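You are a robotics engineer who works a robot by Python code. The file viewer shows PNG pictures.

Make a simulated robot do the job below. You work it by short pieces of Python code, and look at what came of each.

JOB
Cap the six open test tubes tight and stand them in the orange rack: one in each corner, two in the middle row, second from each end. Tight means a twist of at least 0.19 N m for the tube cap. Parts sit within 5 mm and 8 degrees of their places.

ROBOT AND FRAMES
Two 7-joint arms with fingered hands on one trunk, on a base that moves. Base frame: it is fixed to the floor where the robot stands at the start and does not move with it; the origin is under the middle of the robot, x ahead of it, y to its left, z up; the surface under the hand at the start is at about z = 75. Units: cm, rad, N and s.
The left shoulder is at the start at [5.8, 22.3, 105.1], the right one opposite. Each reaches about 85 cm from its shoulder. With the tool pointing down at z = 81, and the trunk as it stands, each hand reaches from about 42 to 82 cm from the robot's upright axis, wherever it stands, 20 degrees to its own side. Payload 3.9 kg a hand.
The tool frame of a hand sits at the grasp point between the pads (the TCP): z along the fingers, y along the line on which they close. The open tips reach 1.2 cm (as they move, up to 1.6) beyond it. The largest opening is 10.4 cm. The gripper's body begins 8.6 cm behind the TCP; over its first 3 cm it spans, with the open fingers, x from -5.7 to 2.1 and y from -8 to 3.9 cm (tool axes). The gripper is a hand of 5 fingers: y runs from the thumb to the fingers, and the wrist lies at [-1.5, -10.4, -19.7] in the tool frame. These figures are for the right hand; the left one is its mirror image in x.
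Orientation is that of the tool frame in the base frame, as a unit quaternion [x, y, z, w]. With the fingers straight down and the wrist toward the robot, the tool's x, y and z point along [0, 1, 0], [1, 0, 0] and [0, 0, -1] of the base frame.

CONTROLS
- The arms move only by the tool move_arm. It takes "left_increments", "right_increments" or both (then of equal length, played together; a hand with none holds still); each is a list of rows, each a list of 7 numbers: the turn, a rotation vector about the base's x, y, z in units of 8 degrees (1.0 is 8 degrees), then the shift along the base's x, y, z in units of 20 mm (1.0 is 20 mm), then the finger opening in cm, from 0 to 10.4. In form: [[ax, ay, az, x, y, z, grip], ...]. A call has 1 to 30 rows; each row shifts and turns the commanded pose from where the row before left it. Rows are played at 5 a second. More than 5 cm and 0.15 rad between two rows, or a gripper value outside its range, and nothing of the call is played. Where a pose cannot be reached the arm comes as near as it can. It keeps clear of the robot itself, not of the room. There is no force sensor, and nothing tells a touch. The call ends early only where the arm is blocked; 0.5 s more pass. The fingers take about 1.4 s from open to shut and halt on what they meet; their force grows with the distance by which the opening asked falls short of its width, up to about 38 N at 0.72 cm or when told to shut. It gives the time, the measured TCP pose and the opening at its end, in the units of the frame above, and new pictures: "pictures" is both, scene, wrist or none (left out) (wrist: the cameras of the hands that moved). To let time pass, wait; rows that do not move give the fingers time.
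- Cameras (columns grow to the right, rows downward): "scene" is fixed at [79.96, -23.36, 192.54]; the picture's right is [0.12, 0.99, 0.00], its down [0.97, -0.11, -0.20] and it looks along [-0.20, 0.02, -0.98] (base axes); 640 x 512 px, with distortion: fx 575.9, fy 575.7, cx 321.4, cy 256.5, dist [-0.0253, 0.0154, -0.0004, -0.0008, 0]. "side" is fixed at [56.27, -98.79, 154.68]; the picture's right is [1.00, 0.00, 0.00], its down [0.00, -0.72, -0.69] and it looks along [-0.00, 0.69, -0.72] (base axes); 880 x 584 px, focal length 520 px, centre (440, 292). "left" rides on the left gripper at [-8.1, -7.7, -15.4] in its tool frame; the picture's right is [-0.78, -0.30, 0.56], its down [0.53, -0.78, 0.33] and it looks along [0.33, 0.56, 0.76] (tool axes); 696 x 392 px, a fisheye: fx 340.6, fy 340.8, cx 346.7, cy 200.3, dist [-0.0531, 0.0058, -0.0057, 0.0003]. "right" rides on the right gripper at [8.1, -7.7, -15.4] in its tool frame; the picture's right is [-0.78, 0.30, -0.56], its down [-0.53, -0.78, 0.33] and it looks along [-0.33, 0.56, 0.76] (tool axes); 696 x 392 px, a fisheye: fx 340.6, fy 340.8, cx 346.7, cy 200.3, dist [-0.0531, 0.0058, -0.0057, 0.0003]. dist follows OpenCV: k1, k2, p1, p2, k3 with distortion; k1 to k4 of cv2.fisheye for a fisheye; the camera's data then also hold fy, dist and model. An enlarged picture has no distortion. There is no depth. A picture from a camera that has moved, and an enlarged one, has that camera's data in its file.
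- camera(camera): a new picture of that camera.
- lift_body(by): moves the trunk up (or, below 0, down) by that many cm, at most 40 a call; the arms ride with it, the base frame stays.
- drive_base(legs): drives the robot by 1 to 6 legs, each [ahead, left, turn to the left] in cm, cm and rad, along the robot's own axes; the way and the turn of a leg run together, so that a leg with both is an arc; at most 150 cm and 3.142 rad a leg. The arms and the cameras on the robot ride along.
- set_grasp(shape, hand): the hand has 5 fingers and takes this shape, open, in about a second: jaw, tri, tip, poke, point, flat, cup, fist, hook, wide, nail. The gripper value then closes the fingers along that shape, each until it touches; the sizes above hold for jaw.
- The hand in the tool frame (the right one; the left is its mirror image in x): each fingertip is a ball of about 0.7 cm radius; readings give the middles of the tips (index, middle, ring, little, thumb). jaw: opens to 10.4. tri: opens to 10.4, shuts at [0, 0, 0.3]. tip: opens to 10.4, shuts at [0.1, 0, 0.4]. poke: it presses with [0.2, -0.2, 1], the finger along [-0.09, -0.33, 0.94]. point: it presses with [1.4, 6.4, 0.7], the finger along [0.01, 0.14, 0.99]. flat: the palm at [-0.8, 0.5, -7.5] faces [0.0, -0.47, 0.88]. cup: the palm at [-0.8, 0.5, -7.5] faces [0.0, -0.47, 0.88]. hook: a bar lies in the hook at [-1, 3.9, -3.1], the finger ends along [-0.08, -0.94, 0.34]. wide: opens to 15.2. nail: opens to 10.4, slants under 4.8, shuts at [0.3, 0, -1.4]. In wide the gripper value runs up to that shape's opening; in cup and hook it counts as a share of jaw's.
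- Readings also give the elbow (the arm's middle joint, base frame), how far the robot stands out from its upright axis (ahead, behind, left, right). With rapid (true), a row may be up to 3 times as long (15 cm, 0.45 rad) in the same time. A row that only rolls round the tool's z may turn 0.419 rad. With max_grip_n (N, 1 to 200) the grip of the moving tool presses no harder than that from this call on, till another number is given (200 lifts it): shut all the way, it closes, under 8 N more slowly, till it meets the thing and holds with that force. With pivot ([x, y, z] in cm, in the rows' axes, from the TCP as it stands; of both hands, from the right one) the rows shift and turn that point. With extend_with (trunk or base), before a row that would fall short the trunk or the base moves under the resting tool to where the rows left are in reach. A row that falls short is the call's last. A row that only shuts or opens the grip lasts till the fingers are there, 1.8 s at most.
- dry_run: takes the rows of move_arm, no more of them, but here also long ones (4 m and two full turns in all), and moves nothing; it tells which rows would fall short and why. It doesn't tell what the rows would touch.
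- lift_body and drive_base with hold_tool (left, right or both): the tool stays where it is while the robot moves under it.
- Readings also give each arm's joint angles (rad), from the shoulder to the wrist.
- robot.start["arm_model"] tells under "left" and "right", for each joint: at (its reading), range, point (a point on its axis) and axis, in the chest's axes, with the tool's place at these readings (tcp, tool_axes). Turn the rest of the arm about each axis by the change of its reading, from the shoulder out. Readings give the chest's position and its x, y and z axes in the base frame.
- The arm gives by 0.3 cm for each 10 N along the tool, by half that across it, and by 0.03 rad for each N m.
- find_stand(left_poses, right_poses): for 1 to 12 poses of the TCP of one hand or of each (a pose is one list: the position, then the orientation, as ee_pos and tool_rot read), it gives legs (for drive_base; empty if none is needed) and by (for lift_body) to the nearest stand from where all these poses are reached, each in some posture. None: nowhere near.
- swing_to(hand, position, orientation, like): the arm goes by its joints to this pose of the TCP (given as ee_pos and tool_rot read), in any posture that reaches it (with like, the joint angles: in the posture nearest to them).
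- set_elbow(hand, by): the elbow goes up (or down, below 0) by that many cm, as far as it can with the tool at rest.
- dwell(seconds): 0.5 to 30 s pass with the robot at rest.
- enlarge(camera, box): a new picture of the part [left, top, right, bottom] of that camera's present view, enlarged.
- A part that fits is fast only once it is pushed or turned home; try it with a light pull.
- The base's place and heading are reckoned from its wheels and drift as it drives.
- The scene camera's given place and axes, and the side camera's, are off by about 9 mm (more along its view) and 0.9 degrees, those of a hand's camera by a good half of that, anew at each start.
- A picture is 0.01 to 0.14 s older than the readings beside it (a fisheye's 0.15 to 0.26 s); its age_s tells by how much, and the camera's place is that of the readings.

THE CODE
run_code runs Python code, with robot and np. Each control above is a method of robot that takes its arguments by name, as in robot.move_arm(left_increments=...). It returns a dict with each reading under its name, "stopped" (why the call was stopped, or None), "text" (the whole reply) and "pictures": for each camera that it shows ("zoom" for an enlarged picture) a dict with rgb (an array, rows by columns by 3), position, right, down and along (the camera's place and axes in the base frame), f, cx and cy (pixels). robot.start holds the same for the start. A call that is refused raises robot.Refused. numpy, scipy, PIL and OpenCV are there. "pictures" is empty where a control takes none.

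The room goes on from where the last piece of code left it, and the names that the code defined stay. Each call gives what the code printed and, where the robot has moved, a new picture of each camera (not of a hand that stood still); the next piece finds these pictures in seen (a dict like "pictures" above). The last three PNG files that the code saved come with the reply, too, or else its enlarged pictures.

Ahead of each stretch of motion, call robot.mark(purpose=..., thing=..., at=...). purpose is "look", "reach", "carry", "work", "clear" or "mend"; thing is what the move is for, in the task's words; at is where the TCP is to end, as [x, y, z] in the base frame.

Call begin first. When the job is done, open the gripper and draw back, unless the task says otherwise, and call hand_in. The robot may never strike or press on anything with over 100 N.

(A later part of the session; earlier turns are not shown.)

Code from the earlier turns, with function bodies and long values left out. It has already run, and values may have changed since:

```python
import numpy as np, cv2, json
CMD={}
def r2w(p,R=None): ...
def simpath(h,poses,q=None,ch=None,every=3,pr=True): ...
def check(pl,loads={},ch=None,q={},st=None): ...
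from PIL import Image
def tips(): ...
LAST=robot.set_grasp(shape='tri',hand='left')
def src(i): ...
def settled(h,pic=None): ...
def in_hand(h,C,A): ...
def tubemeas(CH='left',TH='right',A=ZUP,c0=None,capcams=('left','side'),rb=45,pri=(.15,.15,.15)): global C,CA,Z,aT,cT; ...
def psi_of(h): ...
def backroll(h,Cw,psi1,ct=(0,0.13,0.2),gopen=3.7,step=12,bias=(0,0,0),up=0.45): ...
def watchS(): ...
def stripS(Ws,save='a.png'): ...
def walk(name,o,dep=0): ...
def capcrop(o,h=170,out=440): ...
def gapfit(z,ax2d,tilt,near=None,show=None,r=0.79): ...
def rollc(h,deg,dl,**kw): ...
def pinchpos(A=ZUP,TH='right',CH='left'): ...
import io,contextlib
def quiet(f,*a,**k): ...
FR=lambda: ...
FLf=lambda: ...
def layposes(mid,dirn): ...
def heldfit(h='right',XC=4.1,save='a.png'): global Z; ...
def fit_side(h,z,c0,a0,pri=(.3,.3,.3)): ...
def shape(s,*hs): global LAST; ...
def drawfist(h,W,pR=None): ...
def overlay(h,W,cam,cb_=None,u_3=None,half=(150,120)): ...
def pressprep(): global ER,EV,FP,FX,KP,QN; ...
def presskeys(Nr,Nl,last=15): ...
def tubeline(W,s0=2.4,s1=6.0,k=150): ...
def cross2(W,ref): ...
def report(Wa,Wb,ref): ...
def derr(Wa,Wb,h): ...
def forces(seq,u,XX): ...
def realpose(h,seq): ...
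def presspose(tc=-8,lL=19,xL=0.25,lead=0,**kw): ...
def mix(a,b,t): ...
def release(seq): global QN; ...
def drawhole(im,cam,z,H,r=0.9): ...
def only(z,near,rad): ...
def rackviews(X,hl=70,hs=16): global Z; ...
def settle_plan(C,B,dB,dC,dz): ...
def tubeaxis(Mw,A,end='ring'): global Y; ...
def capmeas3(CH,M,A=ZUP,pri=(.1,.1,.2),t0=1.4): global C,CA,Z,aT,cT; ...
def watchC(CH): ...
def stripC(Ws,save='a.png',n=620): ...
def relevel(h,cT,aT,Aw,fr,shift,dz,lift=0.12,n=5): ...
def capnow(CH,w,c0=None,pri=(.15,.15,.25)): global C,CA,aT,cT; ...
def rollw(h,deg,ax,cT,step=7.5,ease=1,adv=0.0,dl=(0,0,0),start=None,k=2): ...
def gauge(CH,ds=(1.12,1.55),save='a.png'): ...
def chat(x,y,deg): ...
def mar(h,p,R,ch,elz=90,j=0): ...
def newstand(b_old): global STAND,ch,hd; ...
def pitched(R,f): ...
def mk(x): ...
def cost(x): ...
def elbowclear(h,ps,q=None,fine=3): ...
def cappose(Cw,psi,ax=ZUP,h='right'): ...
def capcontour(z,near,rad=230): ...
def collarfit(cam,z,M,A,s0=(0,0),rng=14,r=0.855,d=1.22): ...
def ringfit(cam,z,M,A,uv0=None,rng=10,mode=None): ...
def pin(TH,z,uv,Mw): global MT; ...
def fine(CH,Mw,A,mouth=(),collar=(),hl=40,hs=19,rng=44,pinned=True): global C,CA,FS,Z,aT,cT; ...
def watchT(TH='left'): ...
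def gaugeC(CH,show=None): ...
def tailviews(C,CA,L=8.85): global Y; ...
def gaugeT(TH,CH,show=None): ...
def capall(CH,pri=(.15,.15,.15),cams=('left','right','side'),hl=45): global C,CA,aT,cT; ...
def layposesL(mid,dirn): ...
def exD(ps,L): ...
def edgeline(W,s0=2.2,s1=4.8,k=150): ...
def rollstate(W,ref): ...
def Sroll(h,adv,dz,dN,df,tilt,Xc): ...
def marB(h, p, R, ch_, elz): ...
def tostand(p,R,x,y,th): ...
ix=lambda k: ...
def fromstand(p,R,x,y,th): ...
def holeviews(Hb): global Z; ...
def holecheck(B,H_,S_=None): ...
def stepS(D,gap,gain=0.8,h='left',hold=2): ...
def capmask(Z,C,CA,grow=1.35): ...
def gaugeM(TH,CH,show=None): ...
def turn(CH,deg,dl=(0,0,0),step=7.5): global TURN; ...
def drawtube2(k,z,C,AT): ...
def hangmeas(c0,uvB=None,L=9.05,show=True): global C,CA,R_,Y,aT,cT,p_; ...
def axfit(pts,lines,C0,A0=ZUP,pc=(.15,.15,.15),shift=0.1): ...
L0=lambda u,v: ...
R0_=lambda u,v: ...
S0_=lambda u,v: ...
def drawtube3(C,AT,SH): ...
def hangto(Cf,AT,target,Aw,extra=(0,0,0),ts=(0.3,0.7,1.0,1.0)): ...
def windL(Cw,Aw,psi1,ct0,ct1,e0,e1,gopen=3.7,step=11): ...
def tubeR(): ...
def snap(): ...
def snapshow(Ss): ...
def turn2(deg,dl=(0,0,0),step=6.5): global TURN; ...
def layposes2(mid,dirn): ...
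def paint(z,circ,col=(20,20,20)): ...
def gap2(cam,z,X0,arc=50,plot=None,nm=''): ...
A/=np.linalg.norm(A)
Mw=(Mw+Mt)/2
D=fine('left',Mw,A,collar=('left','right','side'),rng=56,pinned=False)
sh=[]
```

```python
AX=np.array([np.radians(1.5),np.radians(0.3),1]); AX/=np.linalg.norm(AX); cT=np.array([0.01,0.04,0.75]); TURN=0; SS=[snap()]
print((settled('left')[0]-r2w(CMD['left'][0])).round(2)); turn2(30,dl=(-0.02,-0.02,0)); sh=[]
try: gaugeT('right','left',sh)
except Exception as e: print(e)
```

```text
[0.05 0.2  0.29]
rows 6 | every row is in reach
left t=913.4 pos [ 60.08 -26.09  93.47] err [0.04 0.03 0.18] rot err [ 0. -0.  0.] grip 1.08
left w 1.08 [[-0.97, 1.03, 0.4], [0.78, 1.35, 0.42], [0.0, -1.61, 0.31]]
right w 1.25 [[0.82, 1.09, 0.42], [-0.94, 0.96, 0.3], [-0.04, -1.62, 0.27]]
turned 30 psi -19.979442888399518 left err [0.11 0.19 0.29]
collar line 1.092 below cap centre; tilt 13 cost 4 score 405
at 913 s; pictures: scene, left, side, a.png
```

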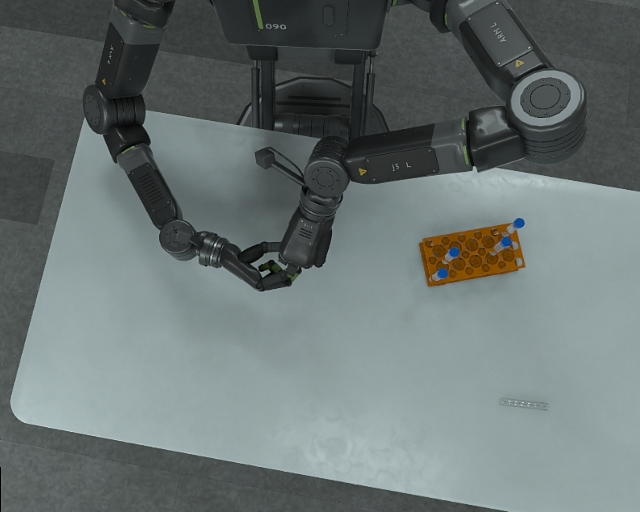

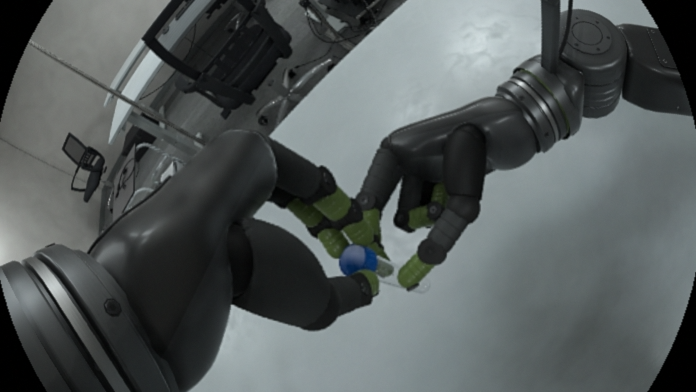

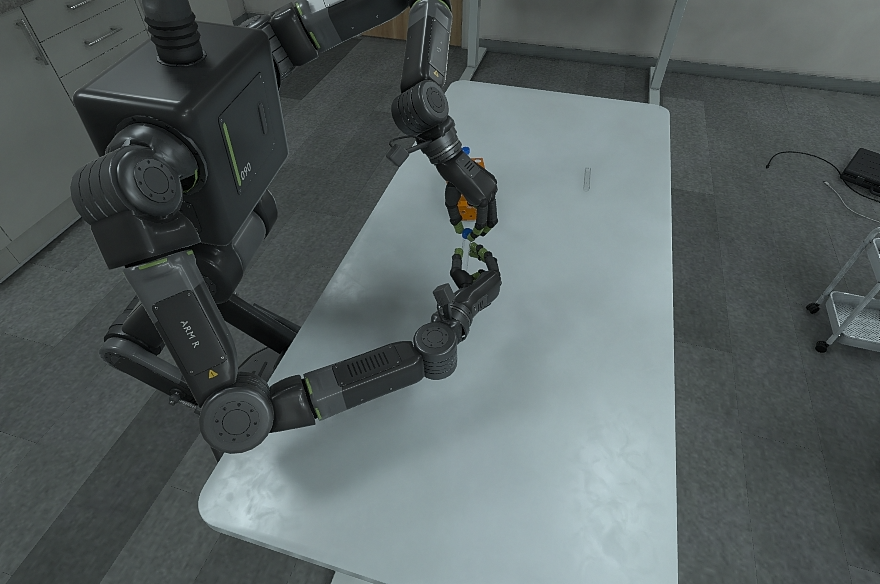

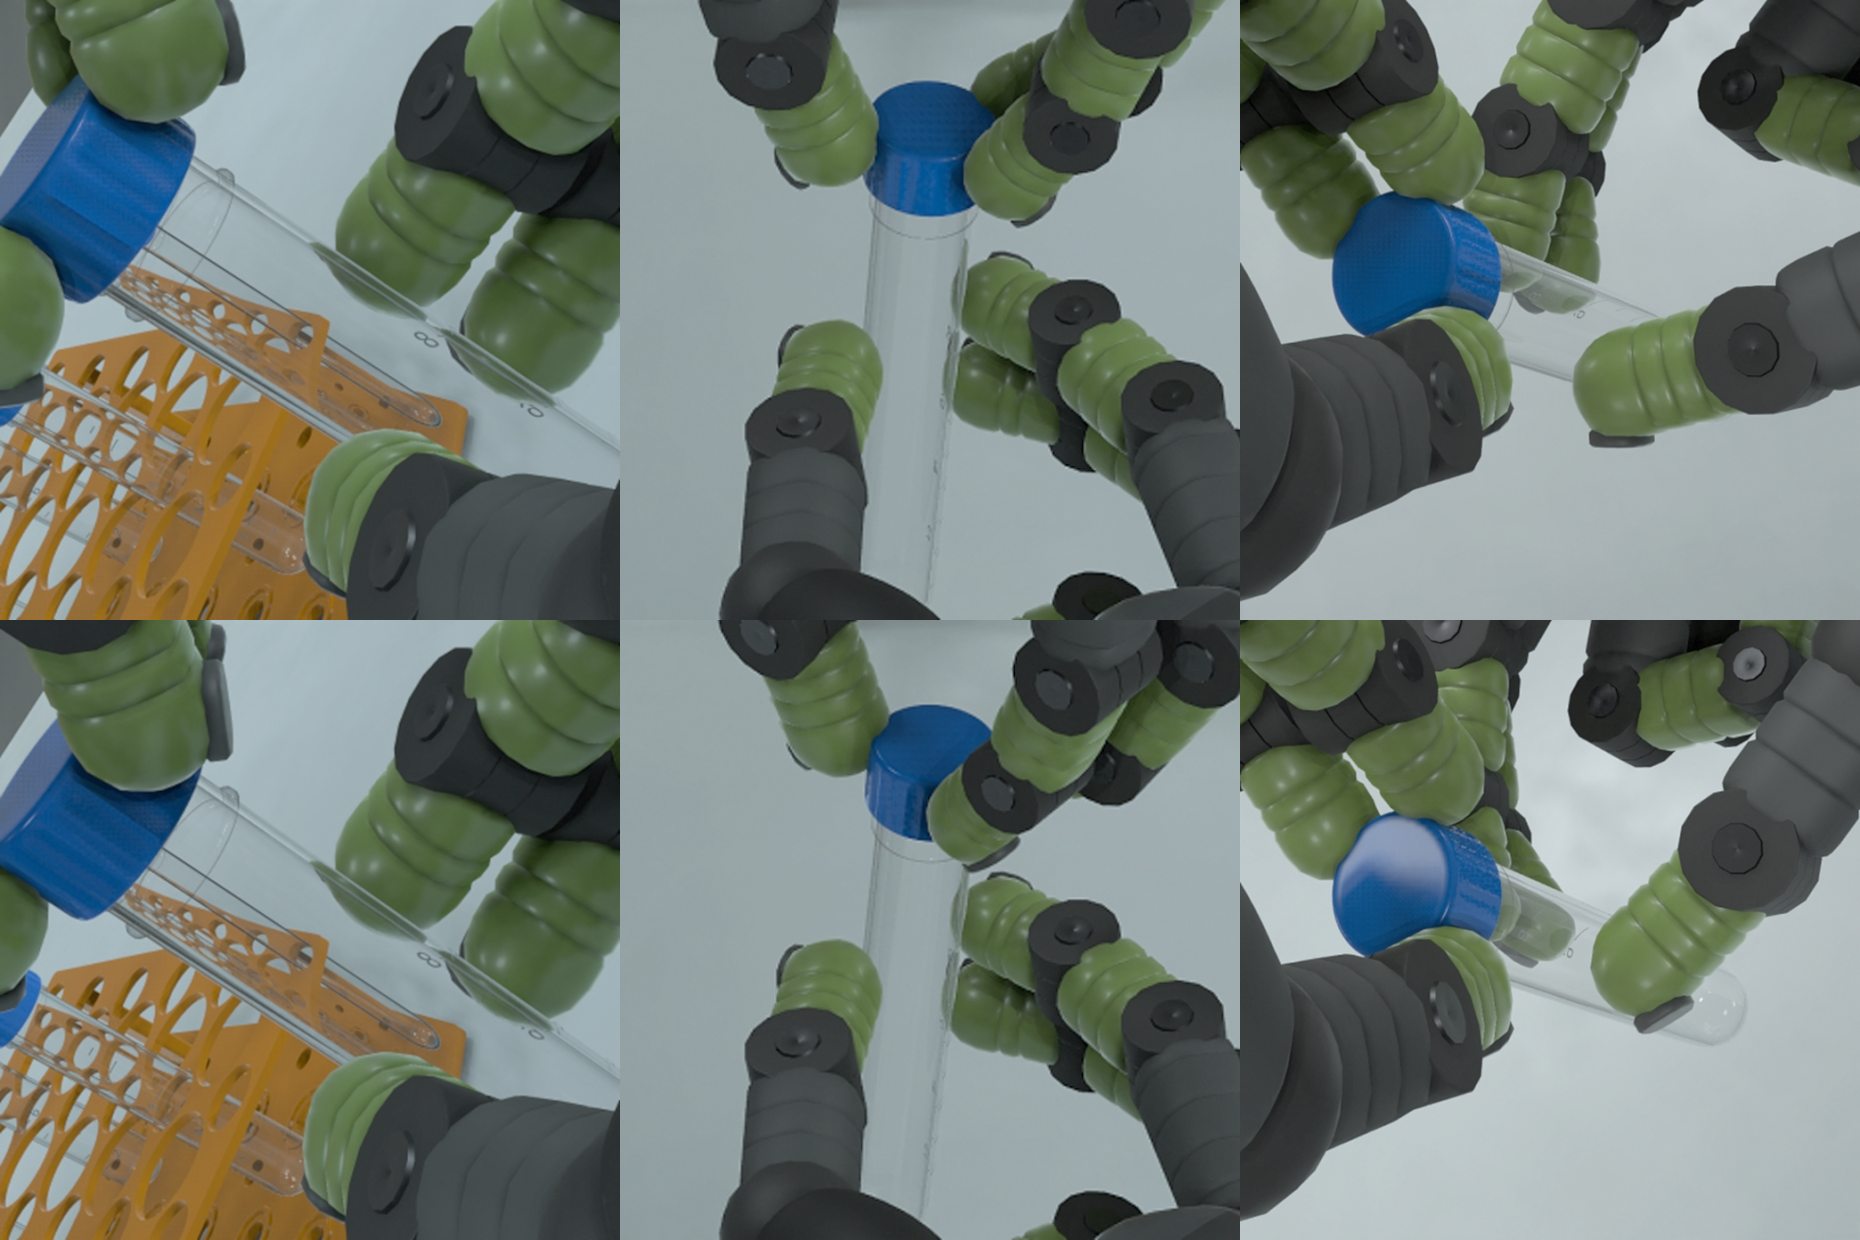

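```python
turn2(35,dl=(-0.03,-0.05,0.02)); sh=[]
try: gaugeT('right','left',sh)
except Exception as e: print(e)
```

```text
rows 7 | every row is in reach
left t=915.2 pos [ 60.04 -26.14  93.46] err [0.01 0.01 0.18] rot err [ 0. -0.  0.] grip 1.31
left w 1.31 [[-0.97, 1.03, 0.4], [0.78, 1.35, 0.42], [-0.02, -1.48, 0.27]]
right w 1.25 [[0.82, 1.09, 0.42], [-0.94, 0.96, 0.3], [-0.04, -1.62, 0.27]]
turned 65 psi -54.96623391374959 left err [0.18 0.11 0.28]
cannot unpack non-iterable NoneType object
at 915 s; pictures: scene, left, side, a.png
```

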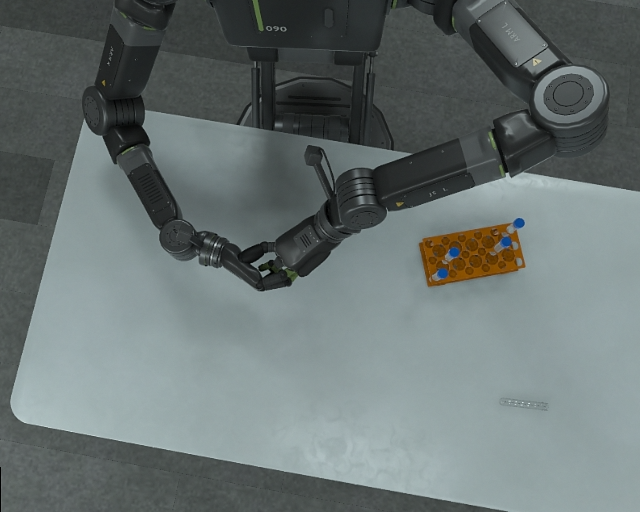

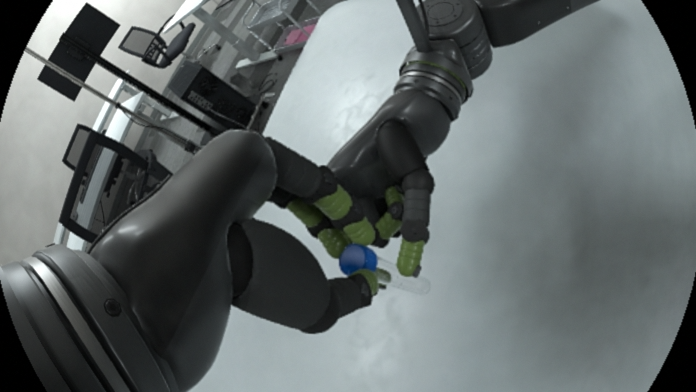

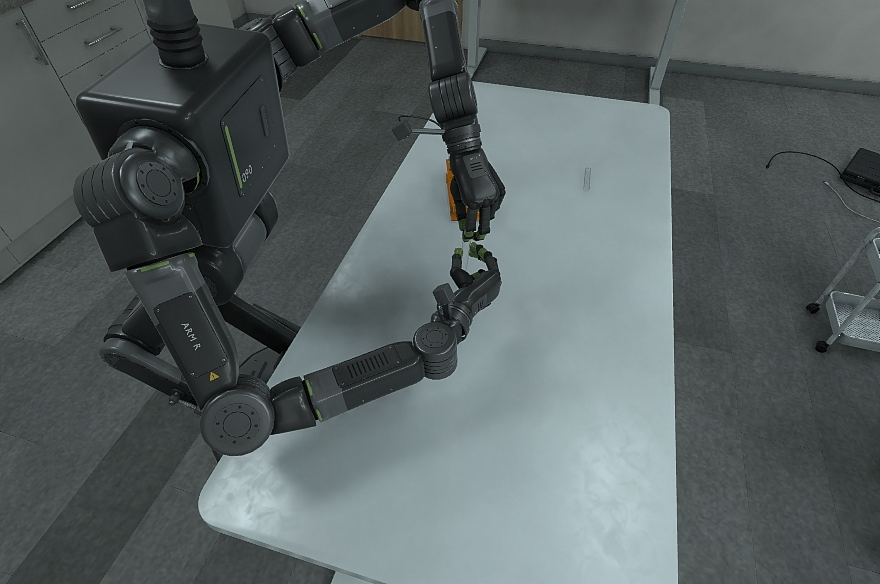

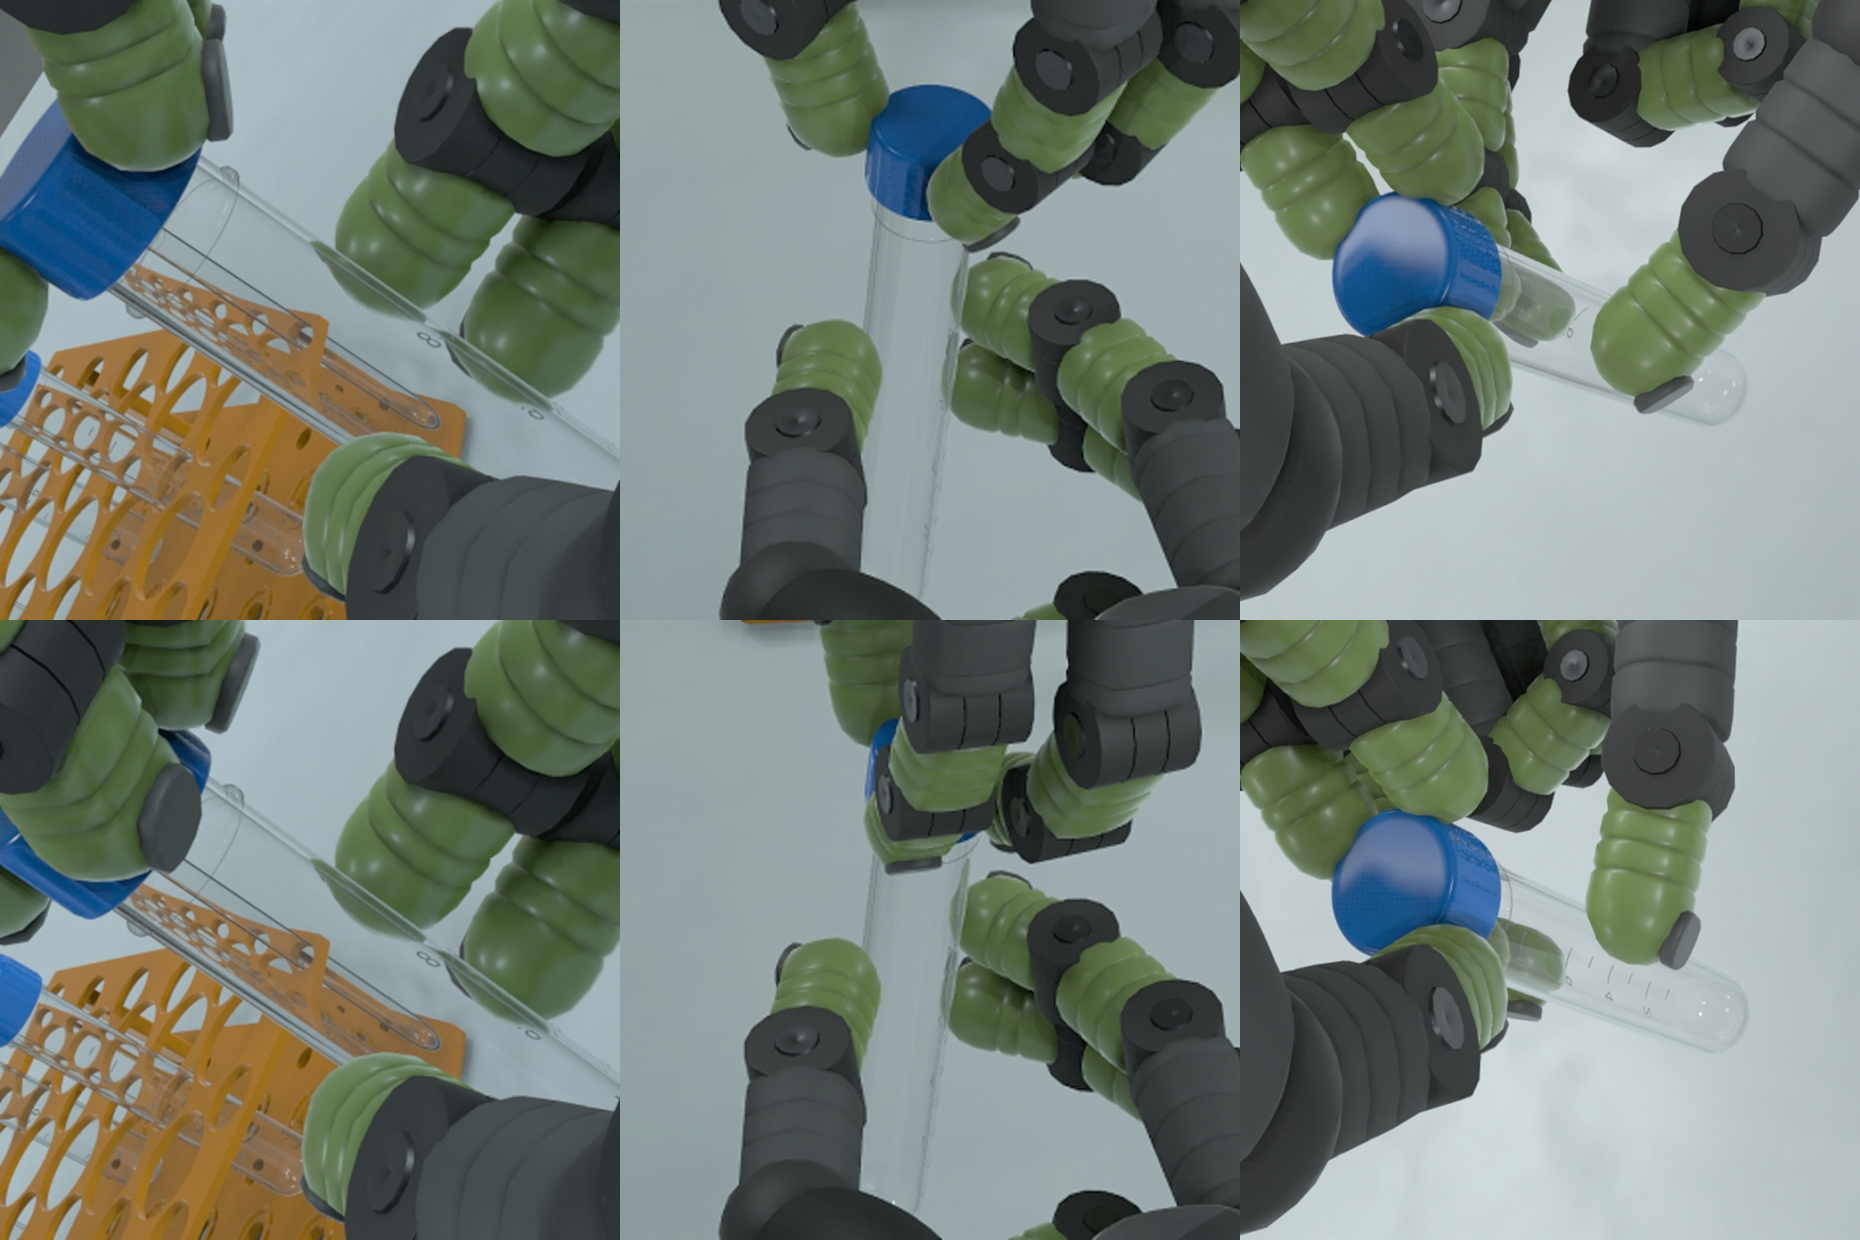

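```python
turn2(35,dl=(-0.06,-0.03,0.08))
```

```text
rows 7 | every row is in reach
left t=917.0 pos [ 60.05 -26.21  93.43] err [ 0.05 -0.04  0.1 ] rot err [-0.  0.  0.] grip 1.31
left w 1.31 [[-0.97, 1.03, 0.4], [0.78, 1.35, 0.42], [-0.02, -1.48, 0.27]]
right w 1.25 [[0.82, 1.09, 0.42], [-0.94, 0.96, 0.3], [0.1, -1.59, 0.34]]
turned 100 psi -89.95535399550154 left err [0.14 0.12 0.26]
at 917 s; pictures: scene, left, side, a.png
```

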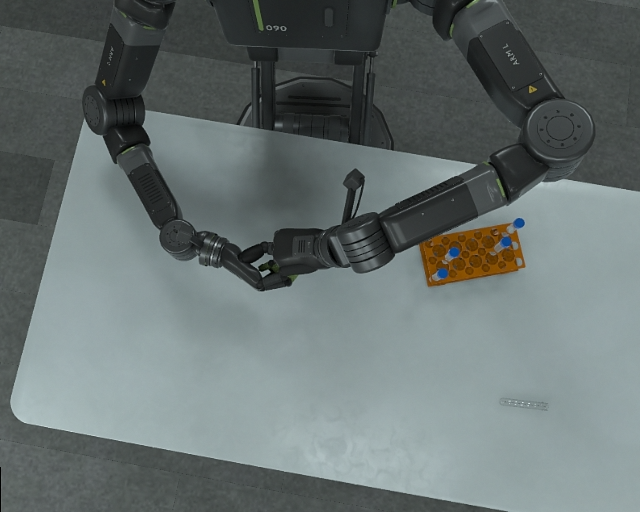

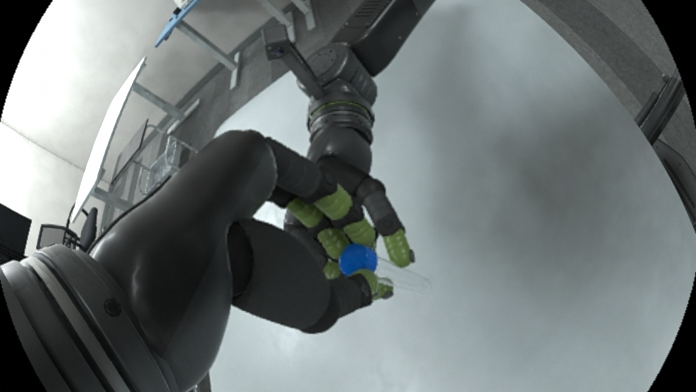

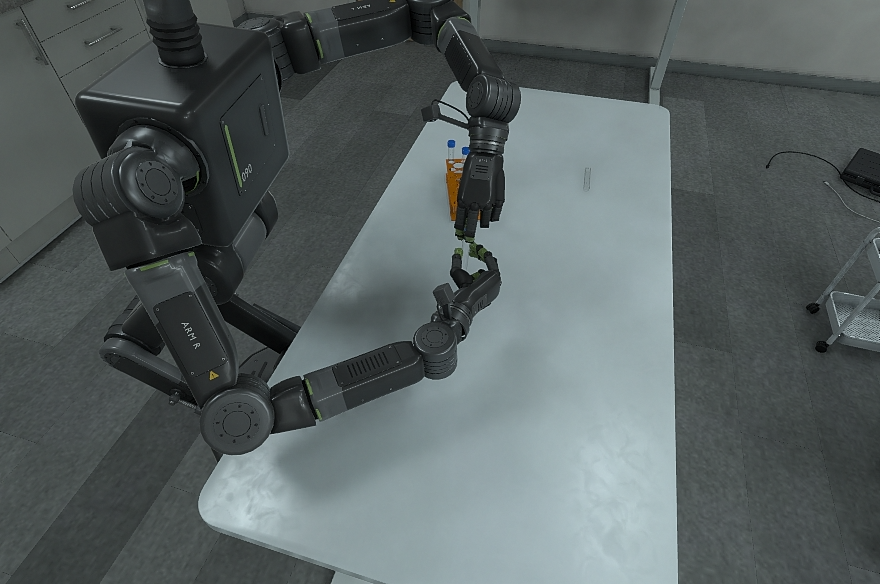

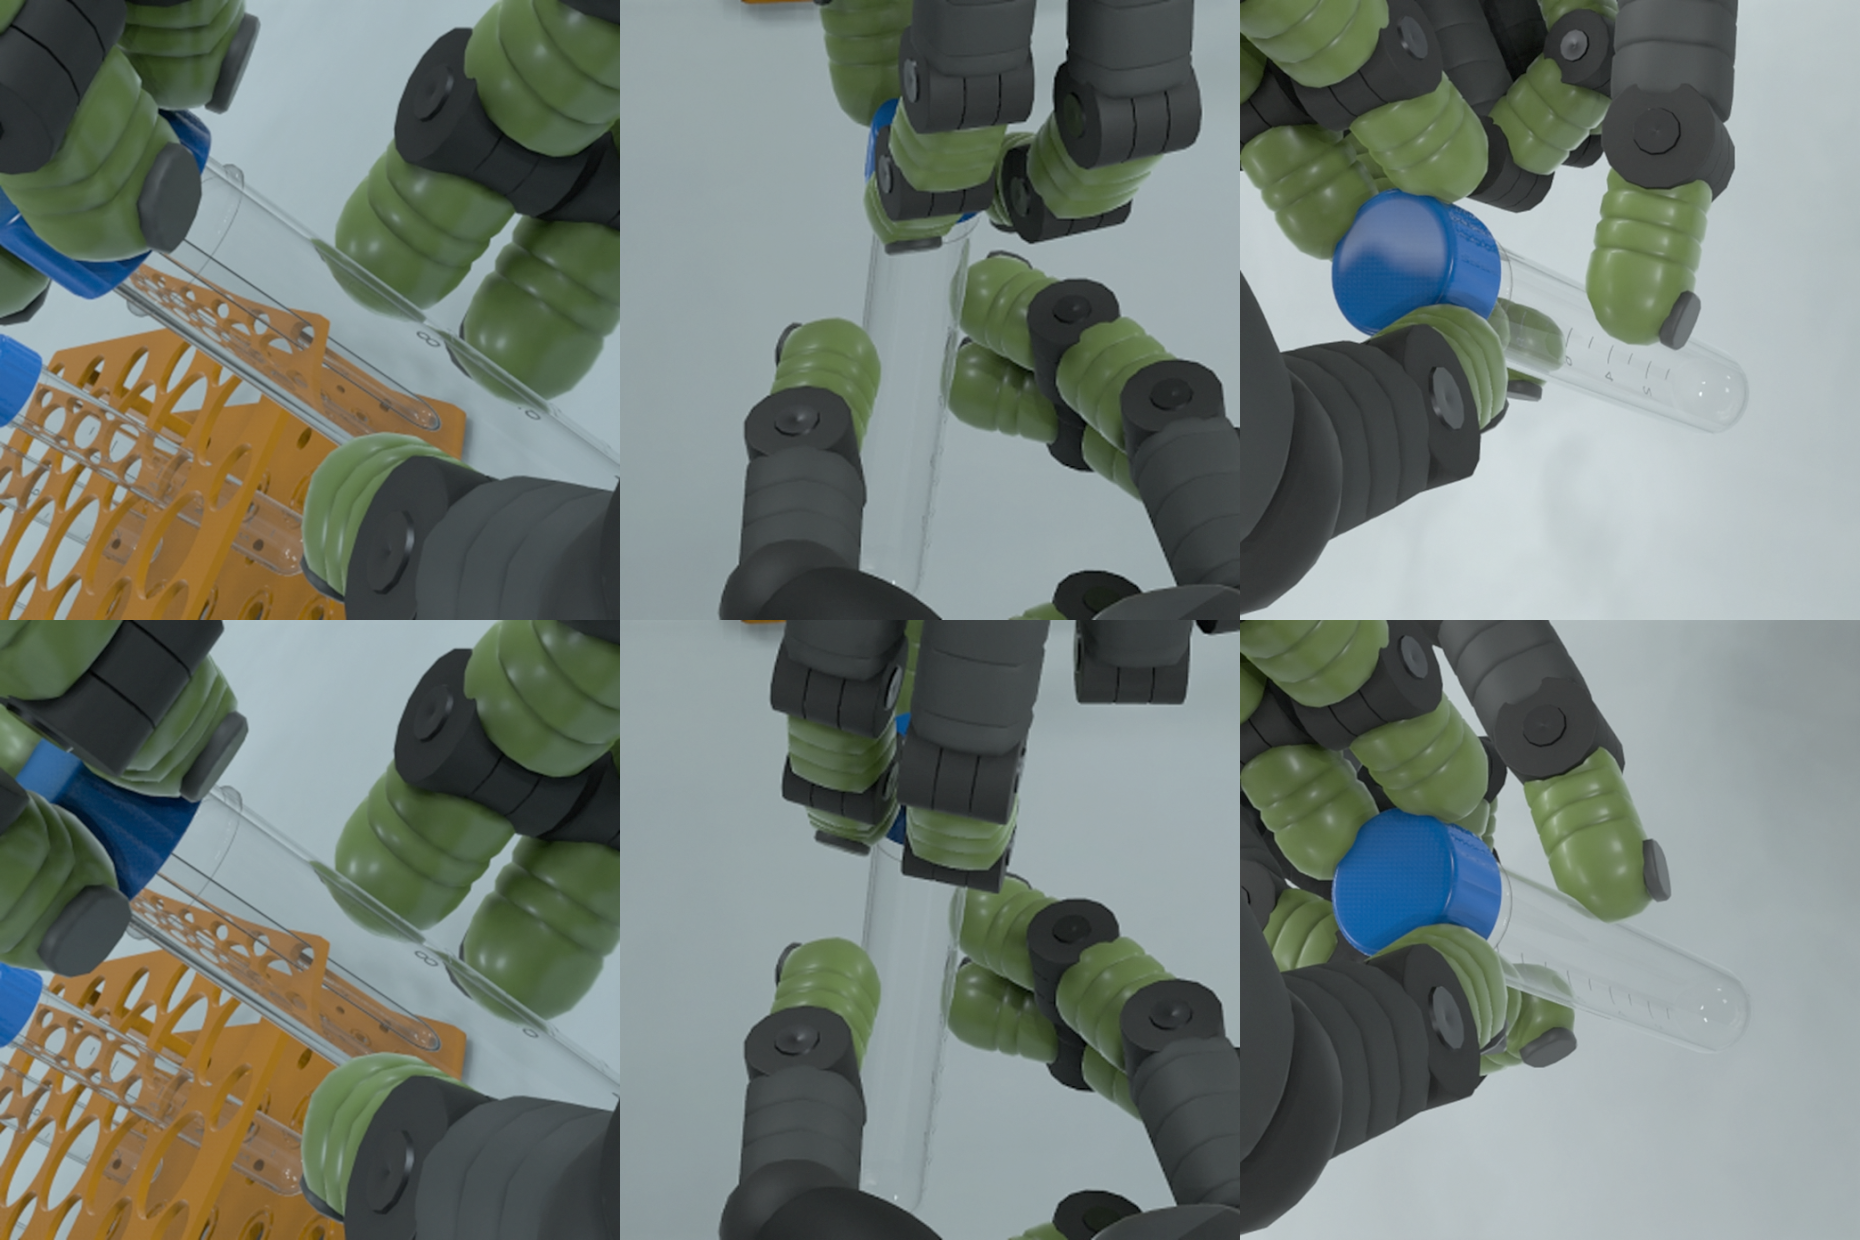

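```python
for deg in(75,85,95):
    s=io.StringIO()
    with contextlib.redirect_stdout(s): Bs=check({'left':rollw('left',deg,AX,cT)})
    t=s.getvalue().split('\n'); print(deg,t[0][35:],t[1][-40:])
turn2(45,dl=(-0.05,0.0,0.03))
```

```text
75 2 rack 22.3(row 8) joint margin 0.21(j6) maxdq 0.16 ikerr 0.000 end q [ 1.65  0.13 -1.63  1.03  2.25 -1.8  -1.92] elbow [ 55.  -1. 114.] 1.9 1.8 1.8 1.7 1.7 1.6 1.6 1.5 1.5 1.5]
85 2 rack 22.3(row 8) joint margin 0.12(j6) maxdq 0.15 ikerr 0.000 end q [ 1.65  0.07 -1.65  0.97  2.21 -1.89 -2.07] elbow [ 55.  -3. 114.] 1.8 1.7 1.7 1.6 1.6 1.6 1.5 1.5 1.5 1.5]
95 2 rack 22.3(row 8) joint margin 0.07(j6) maxdq 0.16 ikerr 0.000 end q [ 1.69  0.01 -1.73  0.93  2.22 -1.94 -2.24] elbow [ 54.  -5. 115.] 1.7 1.7 1.6 1.6 1.6 1.5 1.5 1.5 1.5 1.5]
rows 8 | every row is in reach
left t=919.1 pos [ 60.06 -26.13  93.52] err [0.08 0.06 0.19] rot err [-0.  0.  0.] grip 1.15
left w 1.15 [[-0.97, 1.03, 0.4], [1.0, 1.2, 0.4], [0.01, -1.6, 0.21]]
right w 1.25 [[0.82, 1.09, 0.42], [-0.94, 0.96, 0.3], [-0.02, -1.58, 0.27]]
turned 145 psi -134.9675224031589 left err [0.18 0.13 0.27]
at 919 s; pictures: scene, left, side, a.png
```

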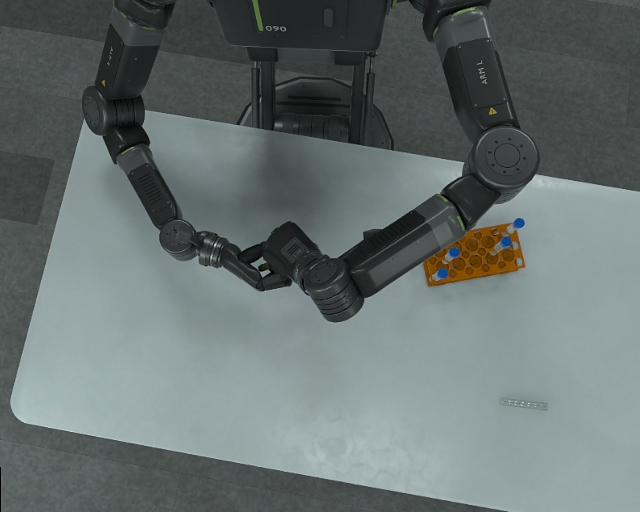

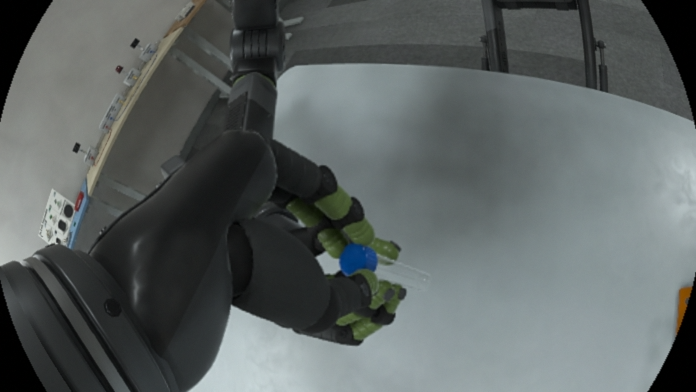

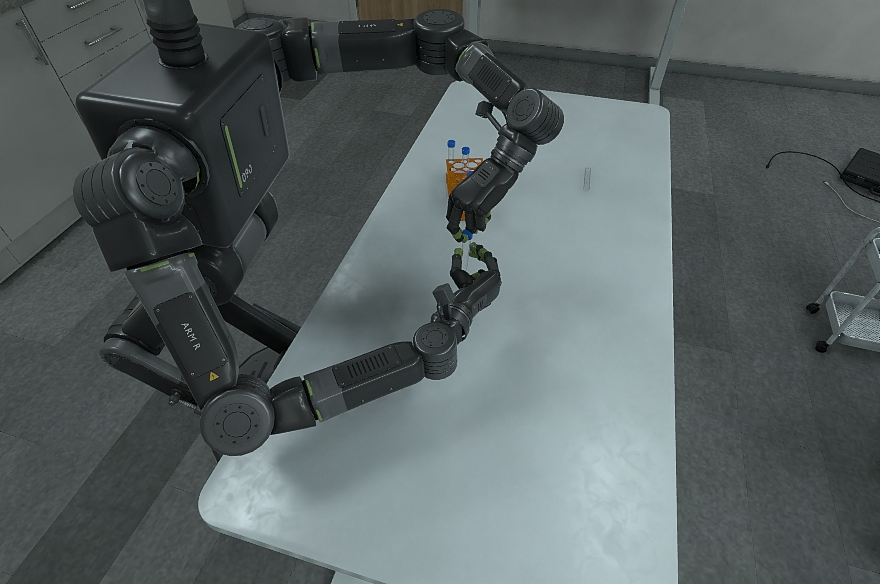

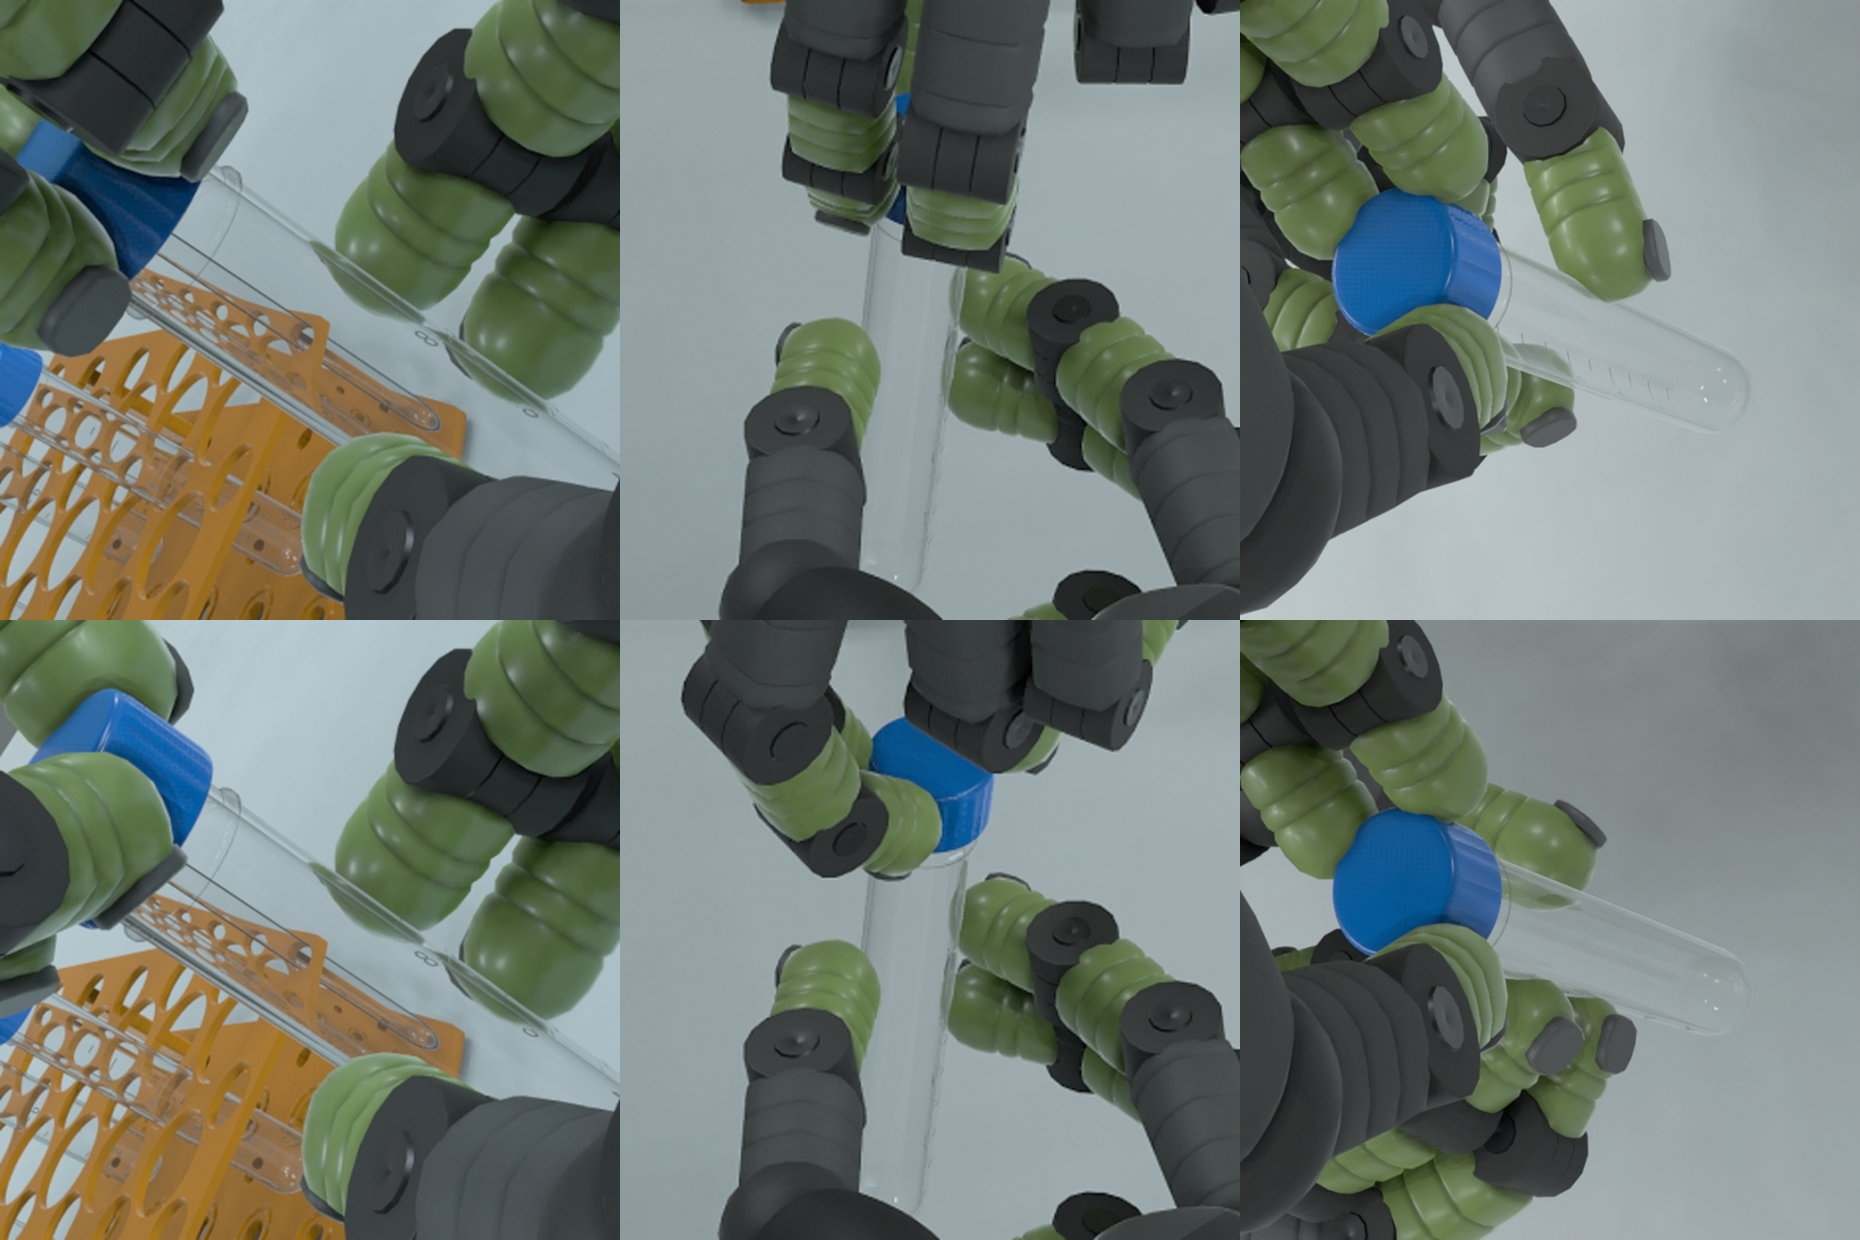

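```python
turn2(38,dl=(-0.04,0.0,0.0)); sh=[]
try: gaugeT('right','left',sh)
except Exception as e: print(e)
print(LAST['left_joint angles'])
p_,R_=settled('left'); C=p_+R_@cT; print(C)
L_=windL(C,AX,27,np.array([0.03,0.04,0.75]),np.array([0.0,0.05,0.35]),np.array([0.16,0.13,0.26]),np.array([0.07,0.12,0.24]),step=10); Bs=check({'left':L_}); Ls=simpath('left',L_,pr=False)
Bs2=check({'left':rollw('left',200,AX,np.array([0,0.05,0.35]),start=L_[-1][:2],step=10)},q={'left':Ls[-1][0]},st={'left':L_[-1][:2],'right':CMD['right']})
```

```text
rows 7 | every row is in reach
left t=921.0 pos [ 59.96 -26.16  93.51] err [0.01 0.07 0.21] rot err [0. 0. 0.] grip 1.10
left w 1.10 [[-0.97, 1.03, 0.4], [1.0, 1.2, 0.4], [0.06, -1.51, 0.24]]
right w 0.93 [[0.89, 0.7, 0.38], [-0.93, 0.62, 0.18], [-0.13, -1.0, 0.07]]
turned 183 psi -172.99632275383874 left err [0.08 0.23 0.27]
collar line 0.964 below cap centre; tilt 28 cost 6 score 232
[1.653, 0.096, -1.625, 1.005, 2.217, -1.874, -2.018]
[ 60.2  -26.1   92.83]
left: arm-table 31.9 hand-table 16.7 rack 22.1(row 6) joint margin 0.13(j6) maxdq 0.38 ikerr 0.000 end q [ 2.01  0.16 -1.97  1.88  1.3  -1.5   2.2 ] elbow [ 53.  -0. 125.]
left-right clearance [1.5 1.3 1.3 1.4 1.4 1.6 1.7 1.8 1.9 2.1 2.2 2.2 2.1 1.8 1.5 1.2 1.1 1.  1.  1.1 1.1 1.  1.  0.9 1. ]
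left: arm-table 32.0 hand-table 16.7 rack 22.2(row 18) joint margin 0.17(j6) maxdq 0.39 ikerr 0.000 end q [ 1.65  0.11 -1.65  1.03  2.22 -1.84 -2.03] elbow [ 55.  -2. 114.]
left-right clearance [1.1 1.1 1.2 1.2 1.1 1.1 1.1 1.1 1.1 1.2 1.3 1.4 1.6 1.7 1.6 1.5 1.4 1.3 1.2 1.2 1.2 1.2]
at 921 s; pictures: scene, right, left, side, a.png
```

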